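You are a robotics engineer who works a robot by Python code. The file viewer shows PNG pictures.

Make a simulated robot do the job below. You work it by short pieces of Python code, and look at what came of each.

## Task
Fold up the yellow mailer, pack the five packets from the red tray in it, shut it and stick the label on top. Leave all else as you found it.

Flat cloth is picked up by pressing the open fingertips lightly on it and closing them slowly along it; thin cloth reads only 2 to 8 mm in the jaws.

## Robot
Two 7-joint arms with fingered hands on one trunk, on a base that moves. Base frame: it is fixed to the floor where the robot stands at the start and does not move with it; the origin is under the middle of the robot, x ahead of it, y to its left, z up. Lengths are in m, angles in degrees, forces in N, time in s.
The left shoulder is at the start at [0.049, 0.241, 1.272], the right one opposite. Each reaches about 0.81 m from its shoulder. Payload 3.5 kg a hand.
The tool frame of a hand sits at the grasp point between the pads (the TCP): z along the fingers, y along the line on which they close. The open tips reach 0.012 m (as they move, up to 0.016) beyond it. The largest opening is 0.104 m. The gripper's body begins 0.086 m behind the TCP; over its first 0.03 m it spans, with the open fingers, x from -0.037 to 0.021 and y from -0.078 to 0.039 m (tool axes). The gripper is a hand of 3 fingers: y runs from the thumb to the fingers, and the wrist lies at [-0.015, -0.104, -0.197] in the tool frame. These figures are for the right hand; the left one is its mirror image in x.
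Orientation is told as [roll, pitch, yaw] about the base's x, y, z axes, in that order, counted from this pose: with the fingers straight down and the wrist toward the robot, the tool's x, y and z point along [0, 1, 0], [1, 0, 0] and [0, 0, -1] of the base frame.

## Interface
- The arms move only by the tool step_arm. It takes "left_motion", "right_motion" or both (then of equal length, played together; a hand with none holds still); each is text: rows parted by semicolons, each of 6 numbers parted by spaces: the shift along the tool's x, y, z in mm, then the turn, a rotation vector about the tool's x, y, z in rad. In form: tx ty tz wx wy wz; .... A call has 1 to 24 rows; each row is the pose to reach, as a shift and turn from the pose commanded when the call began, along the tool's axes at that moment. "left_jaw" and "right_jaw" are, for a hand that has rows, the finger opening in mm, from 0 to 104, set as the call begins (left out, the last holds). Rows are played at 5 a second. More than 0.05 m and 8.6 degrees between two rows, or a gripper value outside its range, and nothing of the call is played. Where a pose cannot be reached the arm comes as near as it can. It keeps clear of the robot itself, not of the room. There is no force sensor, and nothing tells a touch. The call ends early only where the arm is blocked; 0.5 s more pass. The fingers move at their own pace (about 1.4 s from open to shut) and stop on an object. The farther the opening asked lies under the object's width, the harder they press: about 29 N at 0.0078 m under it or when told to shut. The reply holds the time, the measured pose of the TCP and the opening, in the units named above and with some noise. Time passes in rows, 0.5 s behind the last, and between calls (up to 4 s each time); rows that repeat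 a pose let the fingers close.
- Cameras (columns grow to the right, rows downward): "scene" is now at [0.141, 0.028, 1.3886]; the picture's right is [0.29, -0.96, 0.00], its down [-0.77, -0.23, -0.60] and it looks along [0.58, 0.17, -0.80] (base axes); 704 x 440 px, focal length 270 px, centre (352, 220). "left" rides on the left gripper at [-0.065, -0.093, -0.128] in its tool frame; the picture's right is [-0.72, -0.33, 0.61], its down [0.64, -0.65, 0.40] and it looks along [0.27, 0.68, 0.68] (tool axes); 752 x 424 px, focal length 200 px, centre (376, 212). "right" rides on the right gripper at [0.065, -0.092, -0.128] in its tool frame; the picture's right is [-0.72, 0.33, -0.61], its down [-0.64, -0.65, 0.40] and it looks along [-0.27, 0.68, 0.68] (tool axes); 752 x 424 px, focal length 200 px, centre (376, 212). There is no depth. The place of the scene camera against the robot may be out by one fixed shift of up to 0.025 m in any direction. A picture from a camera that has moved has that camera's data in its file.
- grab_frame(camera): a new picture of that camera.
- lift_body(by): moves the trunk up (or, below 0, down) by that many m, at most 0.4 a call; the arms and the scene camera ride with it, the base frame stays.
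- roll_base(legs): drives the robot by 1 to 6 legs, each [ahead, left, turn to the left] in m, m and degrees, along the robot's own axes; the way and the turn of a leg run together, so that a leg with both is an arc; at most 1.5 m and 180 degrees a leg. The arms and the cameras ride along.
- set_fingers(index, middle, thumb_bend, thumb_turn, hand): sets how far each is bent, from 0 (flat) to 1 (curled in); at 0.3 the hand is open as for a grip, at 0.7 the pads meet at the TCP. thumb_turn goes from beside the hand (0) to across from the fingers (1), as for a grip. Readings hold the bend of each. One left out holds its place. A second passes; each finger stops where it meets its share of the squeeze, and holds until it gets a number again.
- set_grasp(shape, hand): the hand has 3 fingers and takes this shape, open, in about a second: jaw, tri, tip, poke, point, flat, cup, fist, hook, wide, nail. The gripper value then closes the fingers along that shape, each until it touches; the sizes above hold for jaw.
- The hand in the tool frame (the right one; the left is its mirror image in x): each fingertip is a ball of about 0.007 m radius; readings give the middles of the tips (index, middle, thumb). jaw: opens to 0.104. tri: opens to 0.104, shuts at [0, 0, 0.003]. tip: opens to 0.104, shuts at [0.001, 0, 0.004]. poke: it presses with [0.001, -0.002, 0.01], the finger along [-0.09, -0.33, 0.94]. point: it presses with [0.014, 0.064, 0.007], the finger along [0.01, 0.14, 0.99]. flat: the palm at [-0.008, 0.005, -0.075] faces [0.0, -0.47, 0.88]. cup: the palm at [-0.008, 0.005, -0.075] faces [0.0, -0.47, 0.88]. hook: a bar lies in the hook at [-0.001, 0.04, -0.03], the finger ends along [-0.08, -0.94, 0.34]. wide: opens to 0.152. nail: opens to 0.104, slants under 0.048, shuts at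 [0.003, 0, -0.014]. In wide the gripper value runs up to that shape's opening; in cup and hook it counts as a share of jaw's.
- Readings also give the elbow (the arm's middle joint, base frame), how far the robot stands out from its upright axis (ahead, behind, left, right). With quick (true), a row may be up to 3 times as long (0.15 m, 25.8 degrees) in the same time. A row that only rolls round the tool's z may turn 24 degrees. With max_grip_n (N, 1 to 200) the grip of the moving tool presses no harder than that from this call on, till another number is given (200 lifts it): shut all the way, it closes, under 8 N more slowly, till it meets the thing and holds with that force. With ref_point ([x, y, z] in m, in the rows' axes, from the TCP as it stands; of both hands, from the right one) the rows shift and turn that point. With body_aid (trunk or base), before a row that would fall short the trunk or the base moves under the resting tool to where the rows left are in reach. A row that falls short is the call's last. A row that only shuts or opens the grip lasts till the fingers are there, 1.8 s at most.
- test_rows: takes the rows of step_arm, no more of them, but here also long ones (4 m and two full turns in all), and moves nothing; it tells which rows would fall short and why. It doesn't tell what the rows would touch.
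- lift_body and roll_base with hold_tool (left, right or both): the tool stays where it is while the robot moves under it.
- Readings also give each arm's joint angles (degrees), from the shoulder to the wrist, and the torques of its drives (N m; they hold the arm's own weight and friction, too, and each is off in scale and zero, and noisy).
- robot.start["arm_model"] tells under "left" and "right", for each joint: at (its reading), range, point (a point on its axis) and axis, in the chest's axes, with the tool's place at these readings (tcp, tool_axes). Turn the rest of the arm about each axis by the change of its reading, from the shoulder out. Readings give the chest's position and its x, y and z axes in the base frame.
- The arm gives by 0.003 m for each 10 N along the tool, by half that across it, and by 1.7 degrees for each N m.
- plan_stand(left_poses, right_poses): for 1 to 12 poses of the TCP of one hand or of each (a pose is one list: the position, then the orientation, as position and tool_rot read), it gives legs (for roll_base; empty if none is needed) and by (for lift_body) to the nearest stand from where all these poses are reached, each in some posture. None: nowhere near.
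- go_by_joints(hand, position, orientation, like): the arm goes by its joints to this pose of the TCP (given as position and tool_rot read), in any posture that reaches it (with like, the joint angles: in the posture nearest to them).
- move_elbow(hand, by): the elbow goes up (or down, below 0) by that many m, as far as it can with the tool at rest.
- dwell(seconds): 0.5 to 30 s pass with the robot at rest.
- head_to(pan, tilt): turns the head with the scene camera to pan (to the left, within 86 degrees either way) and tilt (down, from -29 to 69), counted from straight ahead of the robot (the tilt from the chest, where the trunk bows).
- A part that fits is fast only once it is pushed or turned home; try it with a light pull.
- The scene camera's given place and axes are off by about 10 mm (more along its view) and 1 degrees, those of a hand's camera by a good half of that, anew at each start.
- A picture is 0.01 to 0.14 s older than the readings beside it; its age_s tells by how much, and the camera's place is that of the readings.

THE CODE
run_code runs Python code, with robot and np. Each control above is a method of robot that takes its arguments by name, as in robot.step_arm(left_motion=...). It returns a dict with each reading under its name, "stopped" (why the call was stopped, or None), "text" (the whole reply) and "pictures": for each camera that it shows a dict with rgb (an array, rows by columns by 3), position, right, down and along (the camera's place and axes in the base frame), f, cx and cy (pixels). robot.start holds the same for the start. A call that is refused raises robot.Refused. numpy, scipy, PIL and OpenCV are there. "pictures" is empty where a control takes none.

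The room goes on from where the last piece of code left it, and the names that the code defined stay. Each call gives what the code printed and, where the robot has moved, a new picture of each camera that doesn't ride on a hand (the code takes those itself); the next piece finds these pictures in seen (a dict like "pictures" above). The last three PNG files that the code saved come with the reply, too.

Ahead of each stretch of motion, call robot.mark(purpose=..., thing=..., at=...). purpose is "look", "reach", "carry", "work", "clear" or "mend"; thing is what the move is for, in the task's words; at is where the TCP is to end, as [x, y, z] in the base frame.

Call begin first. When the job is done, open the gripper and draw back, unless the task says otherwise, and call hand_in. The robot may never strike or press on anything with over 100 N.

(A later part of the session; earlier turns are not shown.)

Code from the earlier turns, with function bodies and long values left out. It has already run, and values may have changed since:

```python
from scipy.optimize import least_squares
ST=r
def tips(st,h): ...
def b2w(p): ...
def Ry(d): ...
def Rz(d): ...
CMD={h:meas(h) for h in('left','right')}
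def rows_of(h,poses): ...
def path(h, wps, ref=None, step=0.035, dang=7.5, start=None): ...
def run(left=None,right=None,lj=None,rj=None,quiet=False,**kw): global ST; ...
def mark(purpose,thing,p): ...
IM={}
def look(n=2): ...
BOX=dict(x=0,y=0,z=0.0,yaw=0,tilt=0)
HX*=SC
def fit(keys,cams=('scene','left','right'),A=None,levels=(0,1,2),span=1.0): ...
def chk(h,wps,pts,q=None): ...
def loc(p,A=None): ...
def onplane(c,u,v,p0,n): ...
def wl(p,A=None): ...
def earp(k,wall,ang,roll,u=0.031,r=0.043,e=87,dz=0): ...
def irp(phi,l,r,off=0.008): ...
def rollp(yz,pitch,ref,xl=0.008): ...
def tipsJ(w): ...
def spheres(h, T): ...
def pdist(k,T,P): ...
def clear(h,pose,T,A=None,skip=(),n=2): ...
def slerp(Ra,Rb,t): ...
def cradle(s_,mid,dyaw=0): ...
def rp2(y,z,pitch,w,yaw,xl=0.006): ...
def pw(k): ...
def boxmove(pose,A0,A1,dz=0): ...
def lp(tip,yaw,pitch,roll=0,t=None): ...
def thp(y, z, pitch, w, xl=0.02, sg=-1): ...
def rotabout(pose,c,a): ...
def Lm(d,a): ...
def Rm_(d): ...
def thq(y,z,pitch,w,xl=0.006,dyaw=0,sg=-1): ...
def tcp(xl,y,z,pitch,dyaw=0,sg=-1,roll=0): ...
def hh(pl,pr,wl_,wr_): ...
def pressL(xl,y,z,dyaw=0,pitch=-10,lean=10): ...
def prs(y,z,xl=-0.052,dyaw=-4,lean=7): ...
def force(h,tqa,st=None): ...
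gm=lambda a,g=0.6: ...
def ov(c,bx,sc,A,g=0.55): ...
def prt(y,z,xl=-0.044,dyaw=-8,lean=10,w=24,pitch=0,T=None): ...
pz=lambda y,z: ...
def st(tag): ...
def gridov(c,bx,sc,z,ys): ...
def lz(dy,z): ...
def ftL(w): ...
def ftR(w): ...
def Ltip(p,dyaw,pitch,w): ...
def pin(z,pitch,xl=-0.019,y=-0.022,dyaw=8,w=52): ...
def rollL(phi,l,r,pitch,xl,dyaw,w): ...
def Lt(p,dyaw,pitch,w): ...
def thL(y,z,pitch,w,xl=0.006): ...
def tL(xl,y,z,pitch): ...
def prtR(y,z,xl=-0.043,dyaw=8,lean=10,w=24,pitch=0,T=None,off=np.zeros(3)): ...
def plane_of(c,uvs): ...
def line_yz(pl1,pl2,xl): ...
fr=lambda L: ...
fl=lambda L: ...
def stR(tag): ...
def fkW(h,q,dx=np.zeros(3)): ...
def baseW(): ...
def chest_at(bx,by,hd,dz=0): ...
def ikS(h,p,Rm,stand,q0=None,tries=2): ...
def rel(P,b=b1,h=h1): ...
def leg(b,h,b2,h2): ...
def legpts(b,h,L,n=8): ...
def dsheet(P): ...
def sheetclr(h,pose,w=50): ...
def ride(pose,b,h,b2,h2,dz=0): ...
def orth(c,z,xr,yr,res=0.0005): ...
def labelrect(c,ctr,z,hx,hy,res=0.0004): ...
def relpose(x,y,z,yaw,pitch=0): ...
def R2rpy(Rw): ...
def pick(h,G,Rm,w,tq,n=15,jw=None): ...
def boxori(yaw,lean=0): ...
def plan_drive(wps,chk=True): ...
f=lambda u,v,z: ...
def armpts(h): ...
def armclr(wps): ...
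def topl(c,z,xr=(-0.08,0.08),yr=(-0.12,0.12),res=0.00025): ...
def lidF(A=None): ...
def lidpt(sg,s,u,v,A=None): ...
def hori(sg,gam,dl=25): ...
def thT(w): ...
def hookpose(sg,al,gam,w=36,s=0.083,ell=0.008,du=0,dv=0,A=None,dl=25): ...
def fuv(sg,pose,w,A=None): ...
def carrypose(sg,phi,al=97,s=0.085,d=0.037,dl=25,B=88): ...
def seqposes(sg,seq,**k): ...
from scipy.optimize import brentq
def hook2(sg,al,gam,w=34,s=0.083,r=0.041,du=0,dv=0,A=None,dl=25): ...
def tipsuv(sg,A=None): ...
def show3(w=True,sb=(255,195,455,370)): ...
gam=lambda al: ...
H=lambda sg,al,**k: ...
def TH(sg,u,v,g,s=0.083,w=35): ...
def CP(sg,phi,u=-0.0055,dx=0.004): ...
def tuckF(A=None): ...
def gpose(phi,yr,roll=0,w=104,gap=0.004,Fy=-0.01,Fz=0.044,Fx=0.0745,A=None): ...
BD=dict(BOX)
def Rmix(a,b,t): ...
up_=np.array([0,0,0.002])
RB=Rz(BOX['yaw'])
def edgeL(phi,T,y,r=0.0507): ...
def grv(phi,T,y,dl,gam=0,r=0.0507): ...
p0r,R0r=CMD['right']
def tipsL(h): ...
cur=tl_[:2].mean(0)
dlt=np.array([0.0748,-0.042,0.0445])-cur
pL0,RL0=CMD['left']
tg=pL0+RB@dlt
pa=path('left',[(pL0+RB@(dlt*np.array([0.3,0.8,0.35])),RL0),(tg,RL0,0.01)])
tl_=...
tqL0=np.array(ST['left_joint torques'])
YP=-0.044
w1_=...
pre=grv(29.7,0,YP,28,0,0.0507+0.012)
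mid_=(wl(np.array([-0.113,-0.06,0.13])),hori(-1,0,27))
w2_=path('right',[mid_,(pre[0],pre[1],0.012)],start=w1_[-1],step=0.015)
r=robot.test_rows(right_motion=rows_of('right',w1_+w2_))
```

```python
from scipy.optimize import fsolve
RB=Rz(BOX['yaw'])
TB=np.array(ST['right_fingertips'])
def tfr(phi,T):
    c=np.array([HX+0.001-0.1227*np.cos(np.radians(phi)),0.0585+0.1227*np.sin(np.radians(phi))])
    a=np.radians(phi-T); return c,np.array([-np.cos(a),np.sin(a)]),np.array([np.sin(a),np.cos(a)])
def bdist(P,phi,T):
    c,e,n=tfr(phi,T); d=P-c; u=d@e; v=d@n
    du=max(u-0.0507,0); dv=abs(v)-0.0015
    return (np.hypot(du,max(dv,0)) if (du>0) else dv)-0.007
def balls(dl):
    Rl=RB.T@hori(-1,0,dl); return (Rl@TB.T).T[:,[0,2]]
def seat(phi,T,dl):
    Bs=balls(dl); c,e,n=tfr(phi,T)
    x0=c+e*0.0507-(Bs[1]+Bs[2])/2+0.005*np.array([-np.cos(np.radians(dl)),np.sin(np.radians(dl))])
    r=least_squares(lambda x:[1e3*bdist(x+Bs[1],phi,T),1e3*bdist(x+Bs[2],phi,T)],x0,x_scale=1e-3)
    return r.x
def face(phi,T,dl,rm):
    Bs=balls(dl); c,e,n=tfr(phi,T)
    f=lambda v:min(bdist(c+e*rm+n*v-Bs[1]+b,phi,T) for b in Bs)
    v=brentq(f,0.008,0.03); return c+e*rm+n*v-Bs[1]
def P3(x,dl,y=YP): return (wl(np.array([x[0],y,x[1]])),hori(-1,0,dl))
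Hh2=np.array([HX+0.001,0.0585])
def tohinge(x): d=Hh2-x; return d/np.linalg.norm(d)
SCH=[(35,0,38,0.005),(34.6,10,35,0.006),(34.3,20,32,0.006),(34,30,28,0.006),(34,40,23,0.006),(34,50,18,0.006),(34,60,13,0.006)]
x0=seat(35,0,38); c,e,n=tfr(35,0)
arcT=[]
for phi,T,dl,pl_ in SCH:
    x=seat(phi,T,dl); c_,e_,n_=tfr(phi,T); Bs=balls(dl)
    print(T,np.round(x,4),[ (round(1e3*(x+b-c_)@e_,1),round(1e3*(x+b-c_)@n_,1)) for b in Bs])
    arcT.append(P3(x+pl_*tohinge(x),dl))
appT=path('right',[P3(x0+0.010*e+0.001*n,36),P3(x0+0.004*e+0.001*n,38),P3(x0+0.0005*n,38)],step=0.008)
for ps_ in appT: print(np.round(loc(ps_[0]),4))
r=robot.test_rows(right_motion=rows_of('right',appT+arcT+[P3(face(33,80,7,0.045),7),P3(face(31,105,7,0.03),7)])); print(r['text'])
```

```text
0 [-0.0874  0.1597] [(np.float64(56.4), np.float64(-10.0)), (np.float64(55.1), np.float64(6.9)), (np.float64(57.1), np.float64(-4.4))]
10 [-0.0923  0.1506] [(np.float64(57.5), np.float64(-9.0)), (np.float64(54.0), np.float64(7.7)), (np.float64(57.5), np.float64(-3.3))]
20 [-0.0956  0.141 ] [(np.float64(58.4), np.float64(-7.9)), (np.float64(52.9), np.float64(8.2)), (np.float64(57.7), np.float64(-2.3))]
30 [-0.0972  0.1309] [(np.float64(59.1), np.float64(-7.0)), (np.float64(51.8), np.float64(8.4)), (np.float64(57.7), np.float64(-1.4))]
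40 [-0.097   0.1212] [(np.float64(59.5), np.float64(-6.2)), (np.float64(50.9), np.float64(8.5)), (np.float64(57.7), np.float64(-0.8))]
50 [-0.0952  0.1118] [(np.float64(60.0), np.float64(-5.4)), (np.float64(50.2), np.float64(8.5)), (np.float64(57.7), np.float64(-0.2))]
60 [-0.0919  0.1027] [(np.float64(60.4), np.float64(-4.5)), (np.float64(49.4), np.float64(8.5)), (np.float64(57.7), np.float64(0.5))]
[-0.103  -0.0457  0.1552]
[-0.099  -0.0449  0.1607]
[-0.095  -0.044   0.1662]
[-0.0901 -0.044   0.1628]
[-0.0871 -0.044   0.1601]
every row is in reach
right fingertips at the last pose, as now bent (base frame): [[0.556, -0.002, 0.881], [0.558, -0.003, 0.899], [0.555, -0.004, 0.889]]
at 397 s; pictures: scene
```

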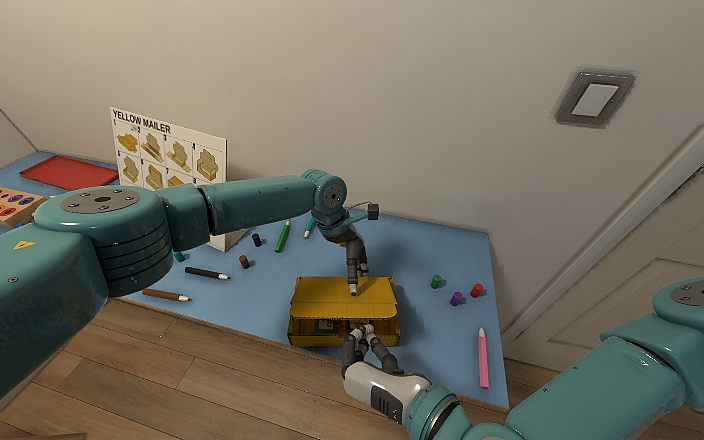

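```python
tqR0=np.array(ST['right_joint torques'])
appT=path('right',[P3(x0+0.010*e,36),P3(x0+0.003*e,38)],step=0.01)+[P3(x0-0.001*e,38)]
rr=appT+arcT[:3]
pL1,RL1=CMD['left']
tgL=pL1+RB@np.array([-0.003,0,0.0015])
ll=[(pL1+(tgL-pL1)*min(1,(i+1)/3),RL1) for i in range(len(rr))]
mark('work','tuck flap of the yellow mailer',rr[-1][0])
run(left=ll,right=rr)
print(np.round(tipsL('right'),4),np.round(tipsL('left'),4),force('left',tqL0),force('right',tqR0))
look(3); BOX['T']=15; BOX['lid']=57; fit(['x','y','yaw']); fit(['lid','T'])
show3(True)
```

```text
t 399.5
left p [-0.0039 -0.0227  0.0848] err mm [ 2.2 -0.5  1.9] deg [ 0.1 -0.5  0. ] w 0.0993 bend [0.29, 0.29, 0.33, 0.97] 
   q [77.4, 5.4, -97.4, 55.6, 94.1, -63.8, 44.4] tq [9.21, -1.34, 4.84, 2.14, 0.97, -0.32, -0.08] 
   tips [[0.0437, -0.0305, 0.047], [0.0384, -0.0147, 0.0416], [-0.0512, -0.0222, 0.1201]]
right p [-0.1283 -0.0613  0.1408] err mm [-4.2  0.5  2.5] deg [0.2 0.5 0.1] w 0.0001 bend [0.71, 0.72, 0.75, 1.0] 
   q [81.6, 22.8, -136.4, 136.1, 153.8, 78.7, -139.3] tq [10.1, 1.04, 2.53, 0.38, -0.21, 1.02, 0.05] 
   tips [[-0.1289, -0.0607, 0.1351], [-0.1188, -0.0599, 0.151], [-0.127, -0.0603, 0.1429]]
[[-0.0946 -0.0418  0.1351]
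 [-0.0847 -0.0434  0.151 ]
 [-0.0927 -0.0419  0.1429]] [[ 0.0801 -0.0533  0.047 ]
 [ 0.0788 -0.0366  0.0416]
 [-0.0101 -0.0228  0.1201]] [-4.9 -0.8 -0.5] [ 9.8  5.6 -7.2]
{'x': -0.0403, 'y': 0.0043, 'z': 0.0, 'yaw': 14.705, 'tilt': 0.0, 'B': 89.0, 'lid': 57.0, 'DL': 88.0, 'DR': 88.0, 'EBL': 90.0, 'EBR': 90.0, 'F': 89.55, 'EFL': 90.0, 'EFR': 90.0, 'OR': 90.0, 'SR': 90.0, 'IR': 90.0, 'OL': 90.0, 'SL': 90.0, 'IL': 90.0, 'T': 15.0}
{'x': -0.0403, 'y': 0.0043, 'z': 0.0, 'yaw': 14.705, 'tilt': 0.0, 'B': 89.0, 'lid': 61.5, 'DL': 88.0, 'DR': 88.0, 'EBL': 90.0, 'EBR': 90.0, 'F': 89.55, 'EFL': 90.0, 'EFR': 90.0, 'OR': 90.0, 'SR': 90.0, 'IR': 90.0, 'OL': 90.0, 'SL': 90.0, 'IL': 90.0, 'T': 5.25}
at 399 s; pictures: scene, a.png, b.png, c.png
```

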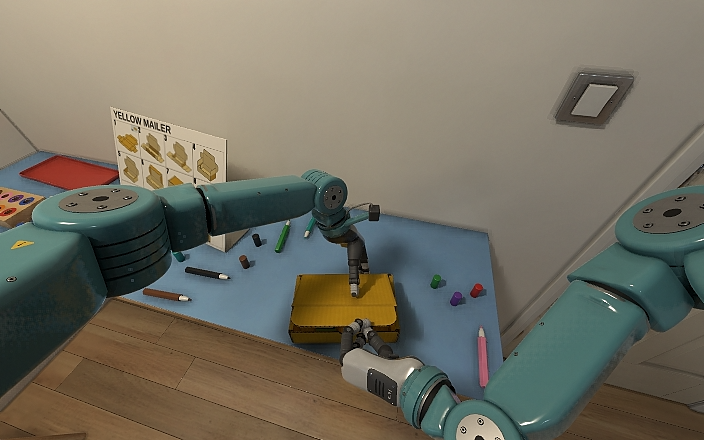

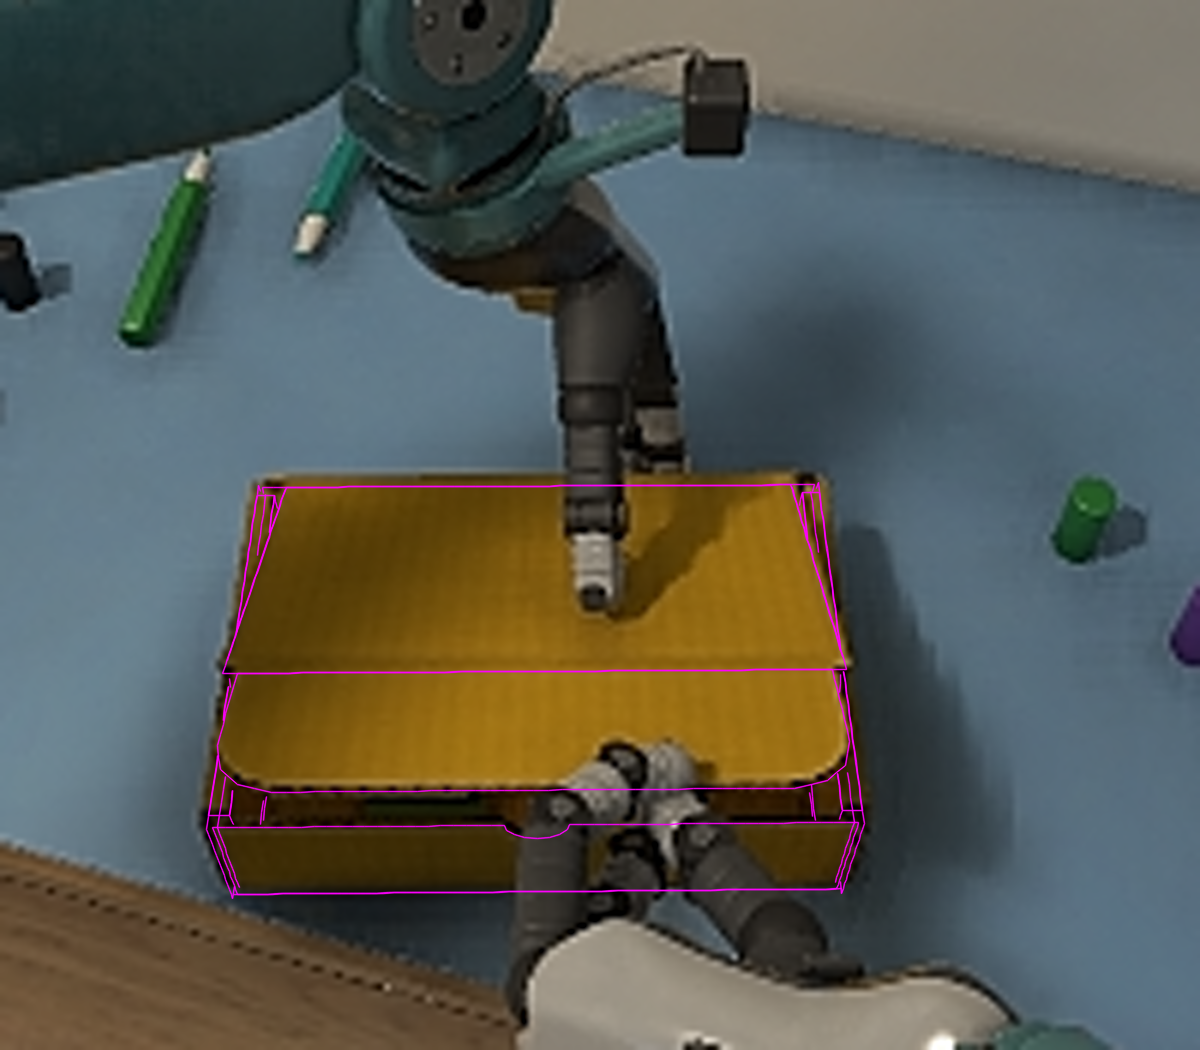

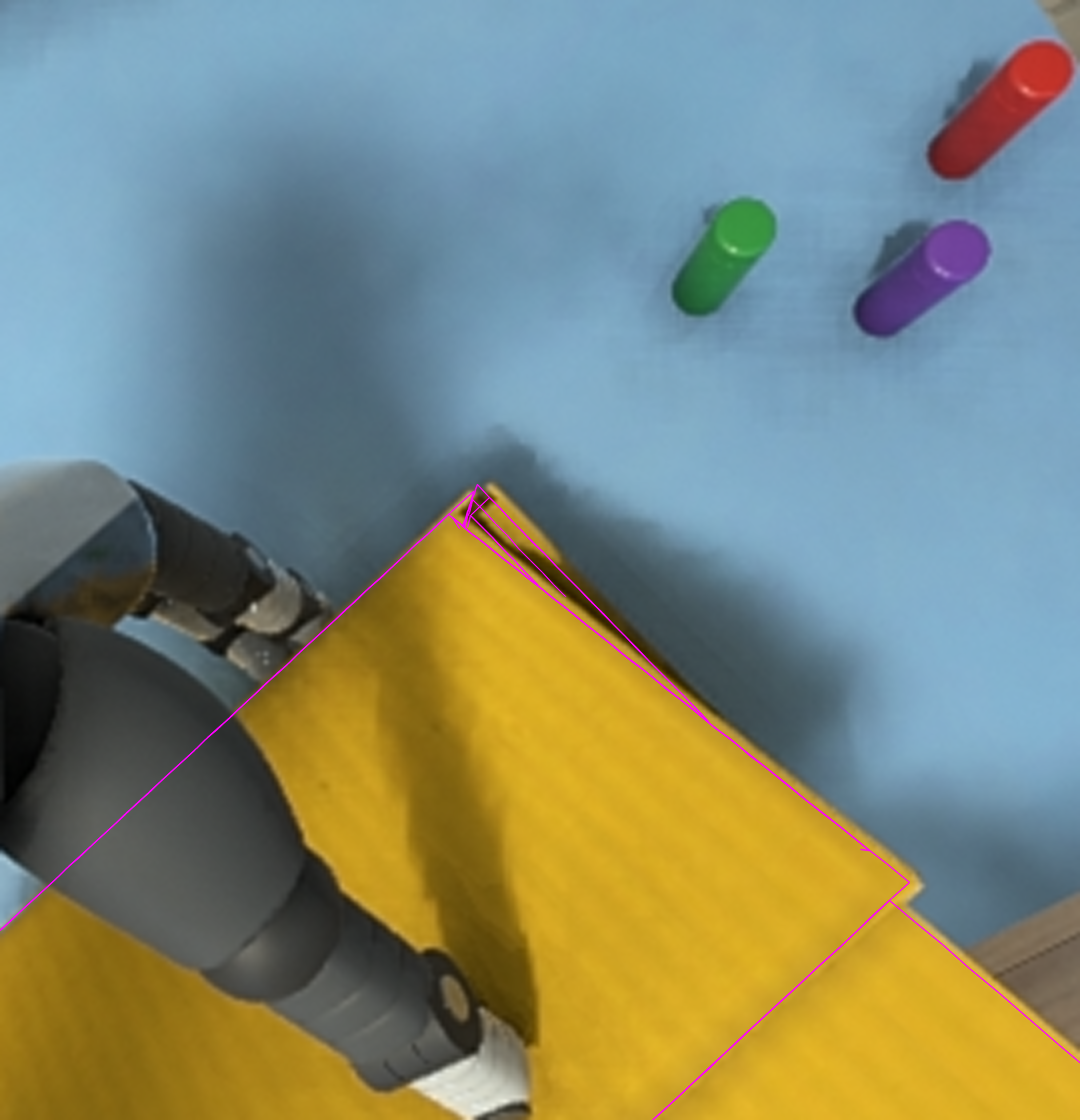

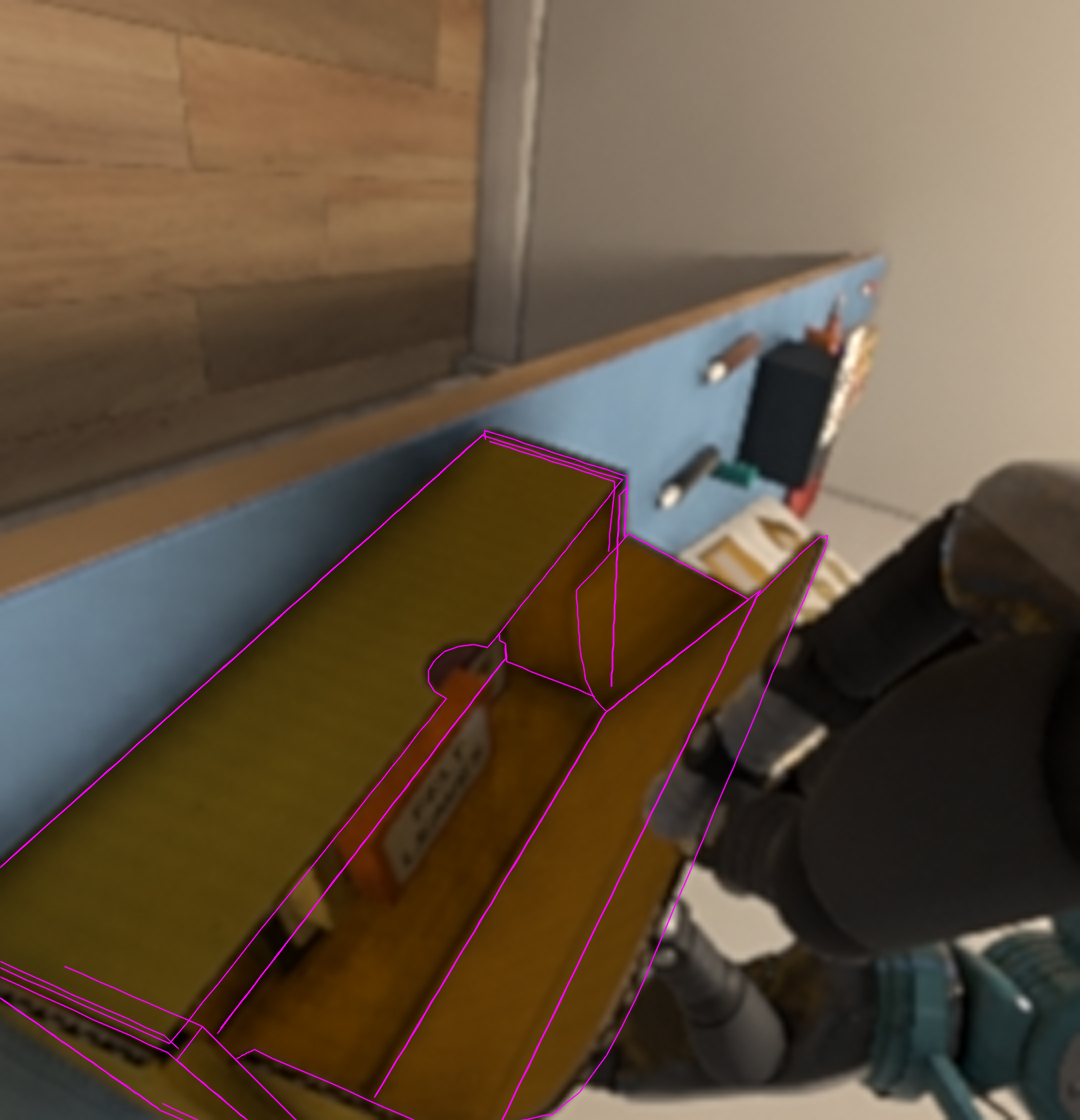

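```python
RB=Rz(BOX['yaw'])
print(np.round(loc(CMD['right'][0]),4),np.round(seat(29.5,6,32),4))
YP=loc(CMD['right'][0])[1]
def P3(x,dl,y=None): return (wl(np.array([x[0],YP if y is None else y,x[1]])),hori(-1,0,dl))
rr=[]
for phi,T,dl,pl_ in [(30.3,10,32,0.005),(31,16,31,0.007),(32,26,28,0.0075),(32,36,24,0.007),(32,46,19,0.006)]:
    x=seat(phi,T,dl); x=x+pl_*tohinge(x); print(np.round(x,4)); rr.append(P3(x,dl))
def Lrot(deg,sh=(0,0,0),base=None,piv=None):
    pL_,RL__=base or CMD['left']
    piv=pL_+RL__@np.array([0.0025,0.058,0.004]) if piv is None else piv
    Q=RB@Ry(deg)@RB.T
    return (piv+Q@(pL_-piv)+RB@np.array(sh),Q@RL__)
t_=Lrot(2.5); print('thumb shift',np.round(RB.T@((t_[0]+t_[1]@np.array([0,-0.056,0.002]))-(CMD['left'][0]+CMD['left'][1]@np.array([0,-0.056,0.002]))),4))
```

```text
[-0.0978 -0.0426  0.1383] [-0.0986  0.1399]
[-0.0942  0.1366]
[-0.0929  0.1325]
[-0.0926  0.1261]
[-0.0929  0.1171]
[-0.0923  0.1082]
thumb shift [ 0.0033 -0.      0.0036]
at 399 s; pictures: none, as the robot has not moved
```

```python
b_=CMD['left']
ll=[Lrot(2.5*min(1,(i+1)/3),(-0.0015*min(1,(i+1)/3),0,0),base=b_) for i in range(len(rr))]
mark('work','tuck flap of the yellow mailer',rr[-1][0])
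run(left=ll,right=rr)
print(force('left',tqL0),force('right',tqR0))
look(3); BOX['T']=35; BOX['lid']=60; fit(['x','y','yaw']); fit(['lid','T'])
print(np.round(tipsL('right'),4),np.round(tipsL('left'),4))
show3(True)
```

```text
t 401.0
left p [ 0.0021 -0.0191  0.0861] err mm [7.9 3.  1.5] deg [ 0.4 -1.5  0.7] w 0.0999 bend [0.28, 0.28, 0.0, 0.98] 
   q [77.1, 3.6, -96.3, 50.5, 96.1, -65.7, 41.4] tq [7.09, -3.61, 3.84, 4.98, 2.68, -1.75, -0.19] 
   tips [[0.0494, -0.0266, 0.0465], [0.0466, -0.0105, 0.0408], [-0.0434, -0.0199, 0.1232]]
right p [-0.1283 -0.0598  0.1131] err mm [-9.6  0.5  4.9] deg [0.4 0.1 0.7] w 0.0001 bend [0.72, 0.72, 0.76, 1.0] 
   q [65.1, 26.6, -133.3, 125.3, 132.6, 77.8, -148.8] tq [11.91, 3.85, 4.41, -1.19, 0.19, 2.08, 0.01] 
   tips [[-0.1277, -0.0607, 0.1064], [-0.1221, -0.0576, 0.1247], [-0.1297, -0.056, 0.1149]]
[-14.7  -2.3   2.7] [15.9  3.5 -7. ]
{'x': -0.0308, 'y': 0.0078, 'z': 0.0, 'yaw': 13.305, 'tilt': 0.0, 'B': 89.0, 'lid': 60.0, 'DL': 88.0, 'DR': 88.0, 'EBL': 90.0, 'EBR': 90.0, 'F': 89.55, 'EFL': 90.0, 'EFR': 90.0, 'OR': 90.0, 'SR': 90.0, 'IR': 90.0, 'OL': 90.0, 'SL': 90.0, 'IL': 90.0, 'T': 35.0}
{'x': -0.0308, 'y': 0.0078, 'z': 0.0, 'yaw': 13.305, 'tilt': 0.0, 'B': 89.0, 'lid': 67.5, 'DL': 88.0, 'DR': 88.0, 'EBL': 90.0, 'EBR': 90.0, 'F': 89.55, 'EFL': 90.0, 'EFR': 90.0, 'OR': 90.0, 'SR': 90.0, 'IR': 90.0, 'OL': 90.0, 'SL': 90.0, 'IL': 90.0, 'T': 11.75}
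[[-0.11   -0.0443  0.1064]
 [-0.1039 -0.0426  0.1247]
 [-0.1109 -0.0393  0.1149]] [[ 0.0702 -0.052   0.0465]
 [ 0.0711 -0.0356  0.0408]
 [-0.0186 -0.024   0.1232]]
at 401 s; pictures: scene, a.png, b.png, c.png
```

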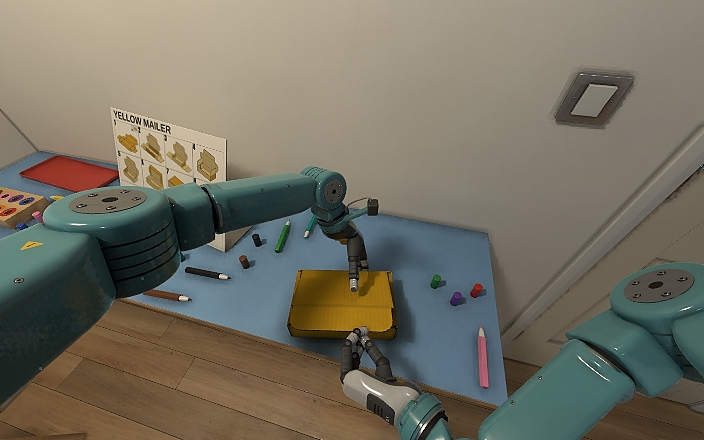

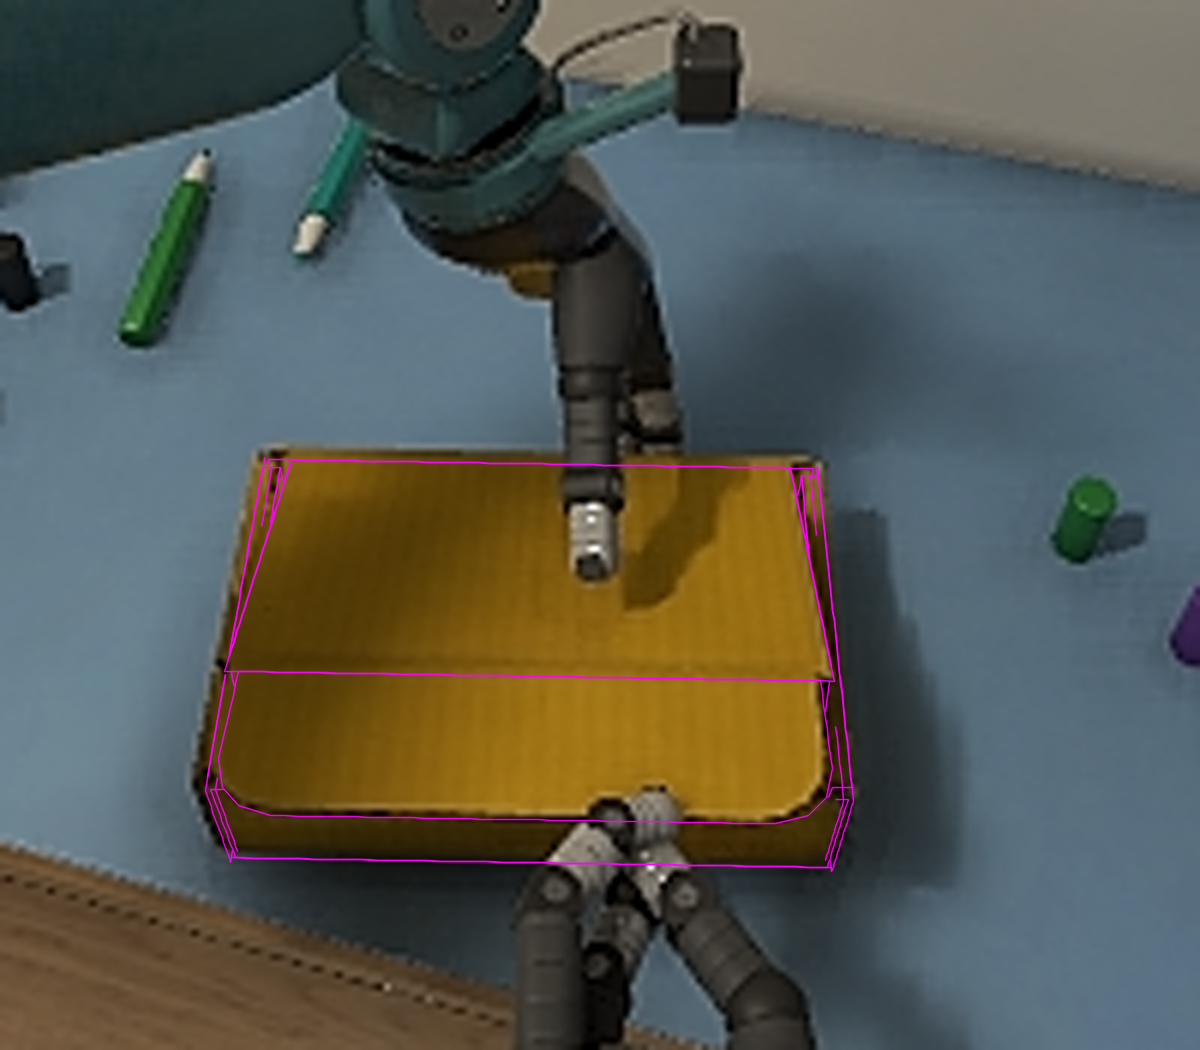

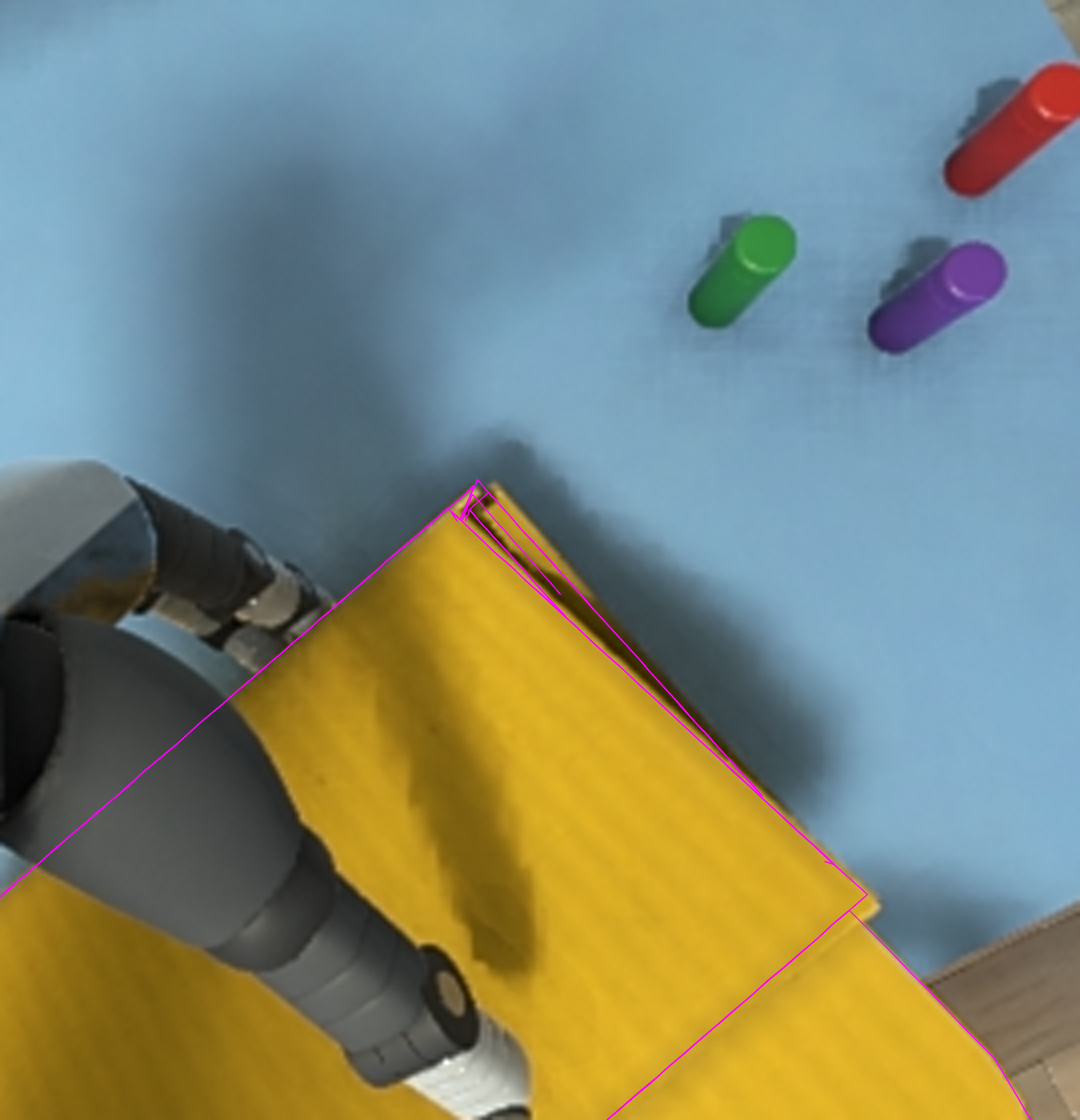

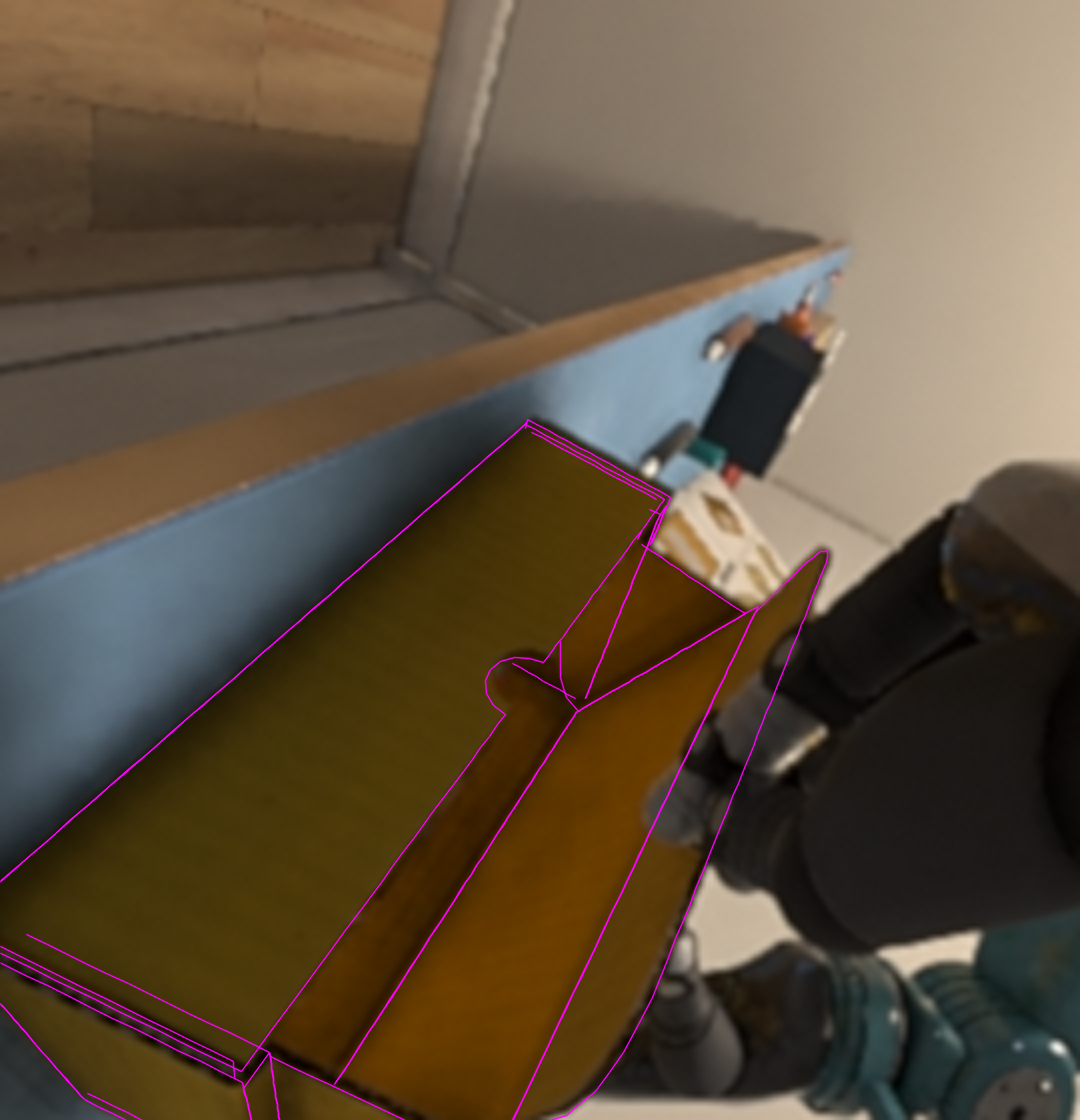

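```python
RB=Rz(BOX['yaw'])
pR0,RR0_=CMD['right']; b_=CMD['left']
gp=pR0+RR0_@np.array([-0.005,0,0.012])
def Rstep(dx,dz,drot,base=None,gpt=None):
    pR_,RR_=base or CMD['right']
    g=pR_+RR_@np.array([-0.005,0,0.012] if gpt is None else gpt)
    Q=RB@Ry(-drot)@RB.T
    return (g+Q@(pR_-g)+RB@np.array([dx,0,dz]),Q@RR_)
N=5
rr=[Rstep(0.0035*(i+1)/N,-0.011*(i+1)/N,7*(i+1)/N) for i in range(N)]
print(np.round(RB.T@rr[-1][1][:,2],3))
ll=[Lrot(0,(-0.008*(i+1)/N,0,0),base=b_) for i in range(N)]
mark('work','tuck flap of the yellow mailer',rr[-1][0])
run(left=ll,right=rr)
print(force('left',tqL0),force('right',tqR0))
look(3); fit(['x','y','yaw'])
def fitLT():
    best=[]
    for T0,l0 in [(15,68),(35,63),(55,59),(75,60),(95,62)]:
        A=dict(BOX); A['T']=T0; A['lid']=l0
        import io,contextlib
        with contextlib.redirect_stdout(io.StringIO()):
            fit(['lid','T'],A=A)
        best.append((round(A['lid'],1),round(A['T'],1)))
    print(best); return best
fitLT()
print(np.round(tipsL('right'),4),np.round(tipsL('left'),4))
show3(False)
```

```text
[ 0.978  0.023 -0.208]
t 402.5
left p [-0.0092 -0.0239  0.0855] err mm [ 4.4 -0.   0.9] deg [ 0.2 -0.1  0.3] w 0.0999 bend [0.35, 0.36, 0.28, 0.97] 
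   q [76.9, 4.8, -96.6, 53.7, 96.1, -66.2, 43.2] tq [9.04, -2.41, 4.8, 2.15, 0.94, -0.32, -0.13] 
   tips [[0.027, -0.0312, 0.0498], [0.0237, -0.0154, 0.0463], [-0.0565, -0.0237, 0.1272]]
right p [-0.1198 -0.0573  0.097 ] err mm [-4.7  2.2  1.4] deg [0.1 0.1 0.1] w 0.0001 bend [0.72, 0.72, 0.77, 1.0] 
   q [59.6, 26.0, -132.2, 117.3, 124.1, 78.0, -149.3] tq [10.56, 0.72, 4.37, 2.84, -0.9, 1.11, 0.03] 
   tips [[-0.1185, -0.0579, 0.0904], [-0.116, -0.0557, 0.1094], [-0.1214, -0.0534, 0.0988]]
[-4.3 -2.4 -1.4] [ 6.6  2.8 -0.5]
{'x': -0.0448, 'y': 0.0048, 'z': 0.0, 'yaw': 14.705, 'tilt': 0.0, 'B': 89.0, 'lid': 67.5, 'DL': 88.0, 'DR': 88.0, 'EBL': 90.0, 'EBR': 90.0, 'F': 89.55, 'EFL': 90.0, 'EFR': 90.0, 'OR': 90.0, 'SR': 90.0, 'IR': 90.0, 'OL': 90.0, 'SL': 90.0, 'IL': 90.0, 'T': 11.75}
[(58.2, 25.5), (57.0, 66.5), (56.8, 67.8), (57.0, 67.5), (57.5, 83.0)]
[[-0.0872 -0.042   0.0904]
 [-0.0842 -0.0405  0.1094]
 [-0.0889 -0.0369  0.0988]] [[ 0.0603 -0.0531  0.0498]
 [ 0.0612 -0.0369  0.0463]
 [-0.0185 -0.0246  0.1272]]
at 402 s; pictures: scene, a.png, b.png, c.png
```

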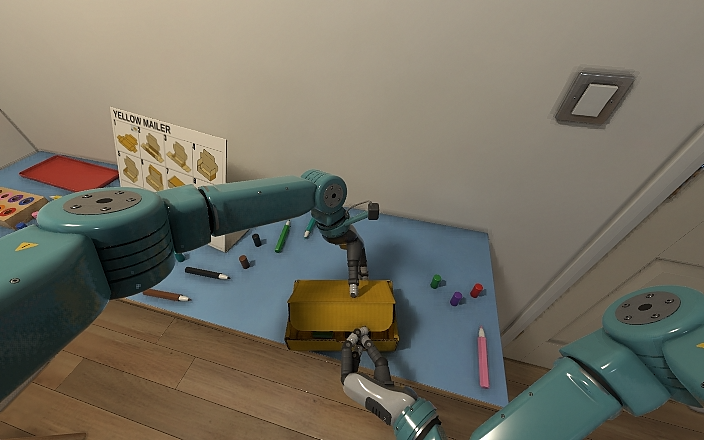

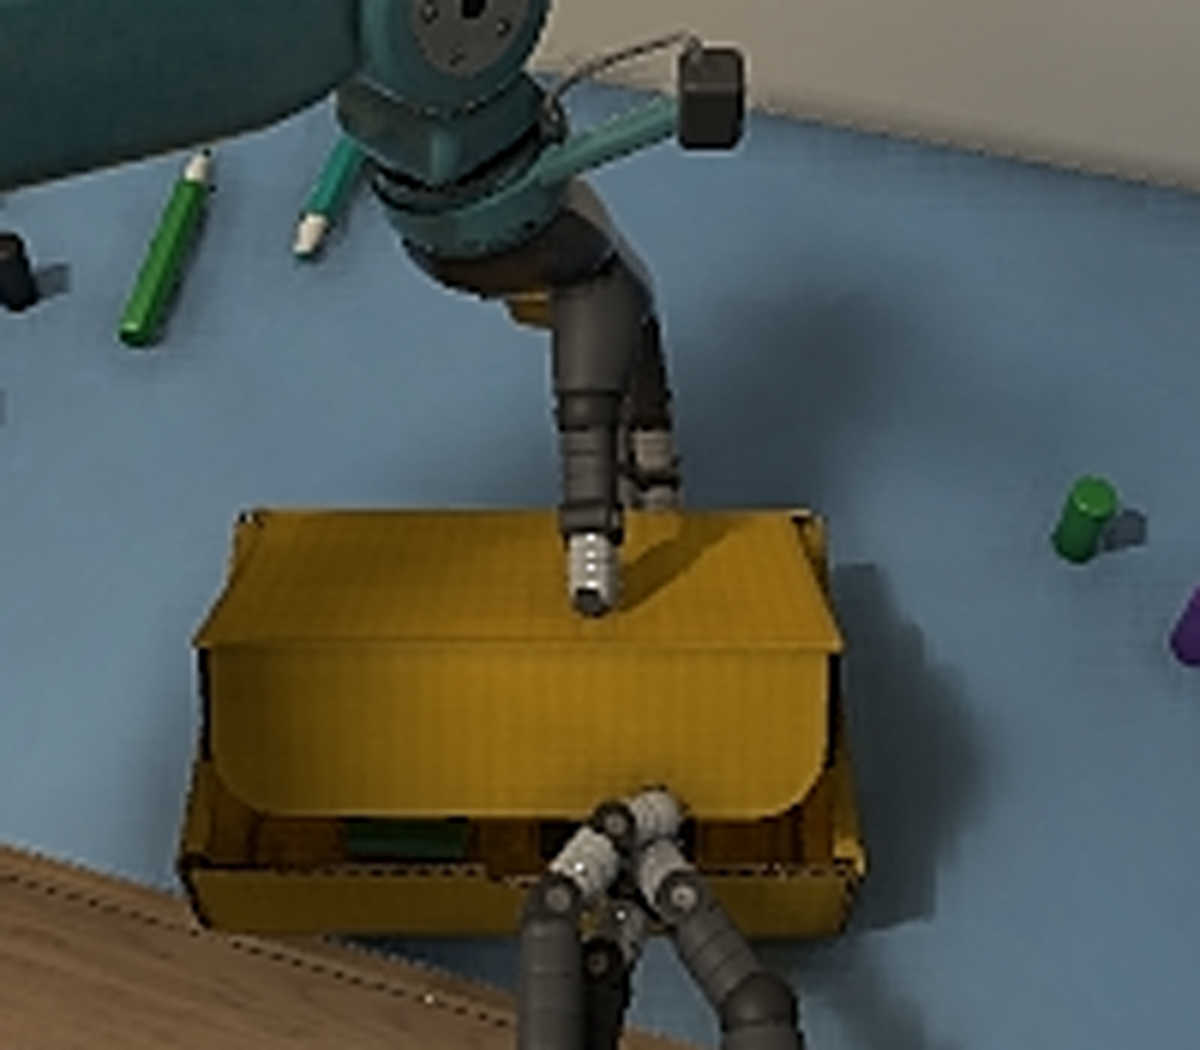

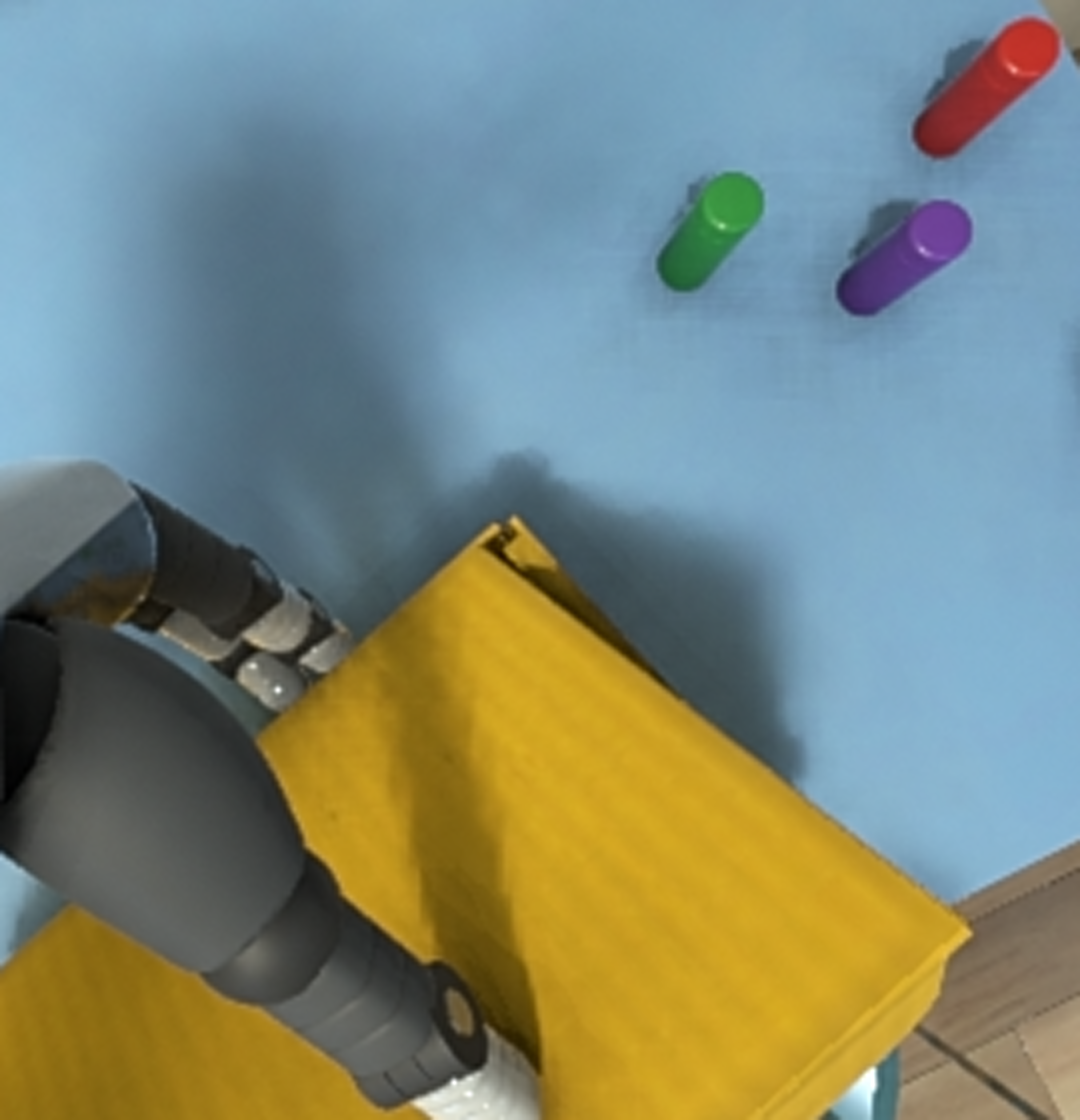

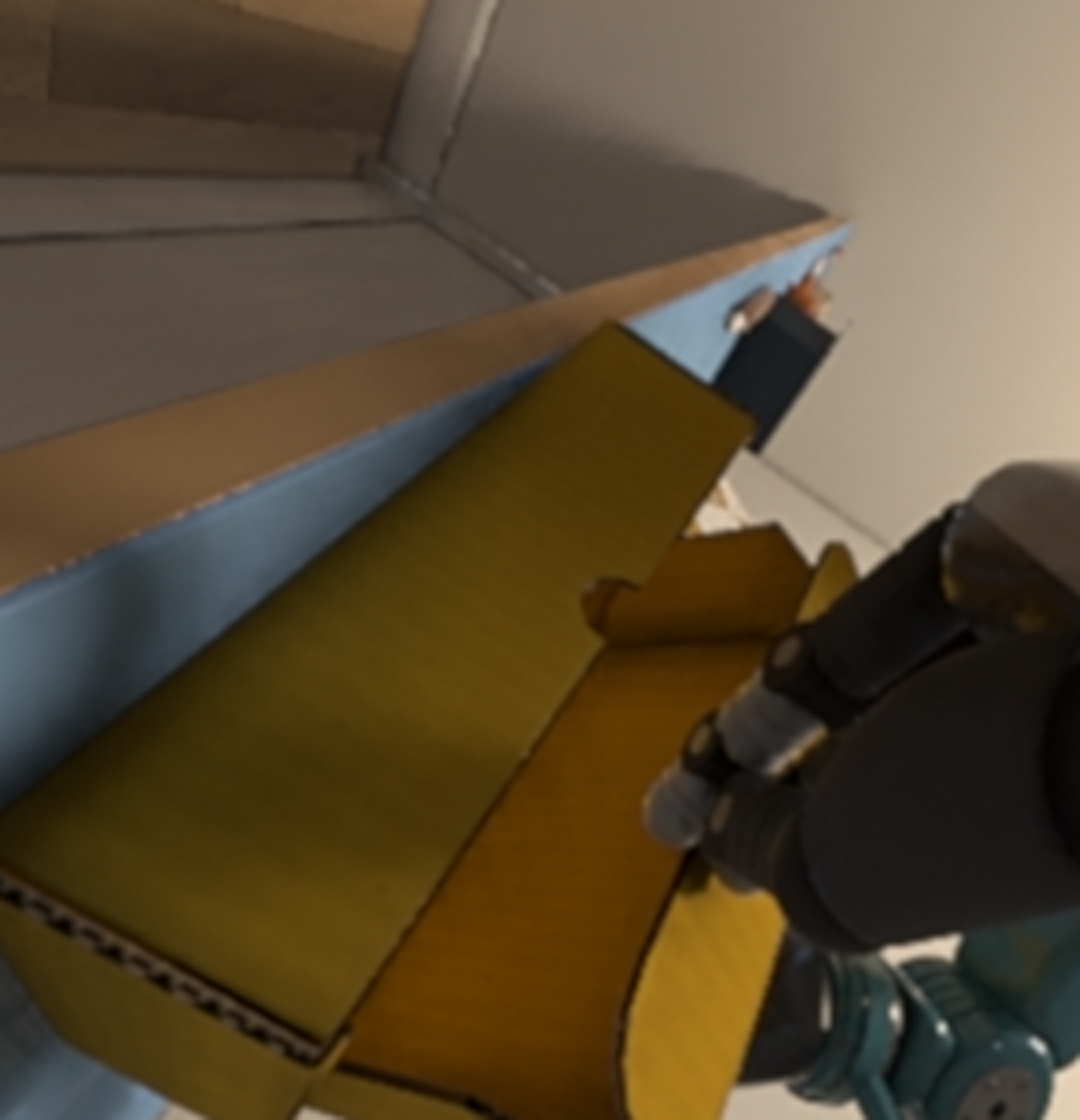

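```python
BOX['x']=-0.0555; BOX['y']=0.003; BOX['yaw']=14.5; BOX['lid']=57; BOX['T']=75
fit(['x','y','yaw']); fit(['lid','T']); fit(['x','y','yaw','lid','T'])
print(np.round(tipsL('right'),4),np.round(tipsL('left'),4))
print(ST['right_fingertips'],ST['left_fingertips'])
show3(True)
```

```text
{'x': -0.0535, 'y': 0.002, 'z': 0.0, 'yaw': 14.5, 'tilt': 0.0, 'B': 89.0, 'lid': 57.0, 'DL': 88.0, 'DR': 88.0, 'EBL': 90.0, 'EBR': 90.0, 'F': 89.55, 'EFL': 90.0, 'EFR': 90.0, 'OR': 90.0, 'SR': 90.0, 'IR': 90.0, 'OL': 90.0, 'SL': 90.0, 'IL': 90.0, 'T': 75.0}
{'x': -0.0535, 'y': 0.002, 'z': 0.0, 'yaw': 14.5, 'tilt': 0.0, 'B': 89.0, 'lid': 53.25, 'DL': 88.0, 'DR': 88.0, 'EBL': 90.0, 'EBR': 90.0, 'F': 89.55, 'EFL': 90.0, 'EFR': 90.0, 'OR': 90.0, 'SR': 90.0, 'IR': 90.0, 'OL': 90.0, 'SL': 90.0, 'IL': 90.0, 'T': 80.25}
{'x': -0.0565, 'y': 0.0015, 'z': 0.0, 'yaw': 14.15, 'tilt': 0.0, 'B': 89.0, 'lid': 51.75, 'DL': 88.0, 'DR': 88.0, 'EBL': 90.0, 'EBR': 90.0, 'F': 89.55, 'EFL': 90.0, 'EFR': 90.0, 'OR': 90.0, 'SR': 90.0, 'IR': 90.0, 'OL': 90.0, 'SL': 90.0, 'IL': 90.0, 'T': 84.75}
[[-0.0746 -0.0425  0.0904]
 [-0.0717 -0.041   0.1094]
 [-0.0763 -0.0374  0.0988]] [[ 0.073  -0.0522  0.0498]
 [ 0.0737 -0.036   0.0463]
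 [-0.0061 -0.0244  0.1272]]
[[0.0062, -0.001, 0.0025], [-0.013, 0.0005, 0.0014], [-0.0016, 0.0041, -0.0009]] [[-0.005, 0.0509, 0.0051], [0.0115, 0.0504, 0.0042], [-0.0009, -0.063, 0.0]]
at 402 s; pictures: a.png, b.png, c.png
```

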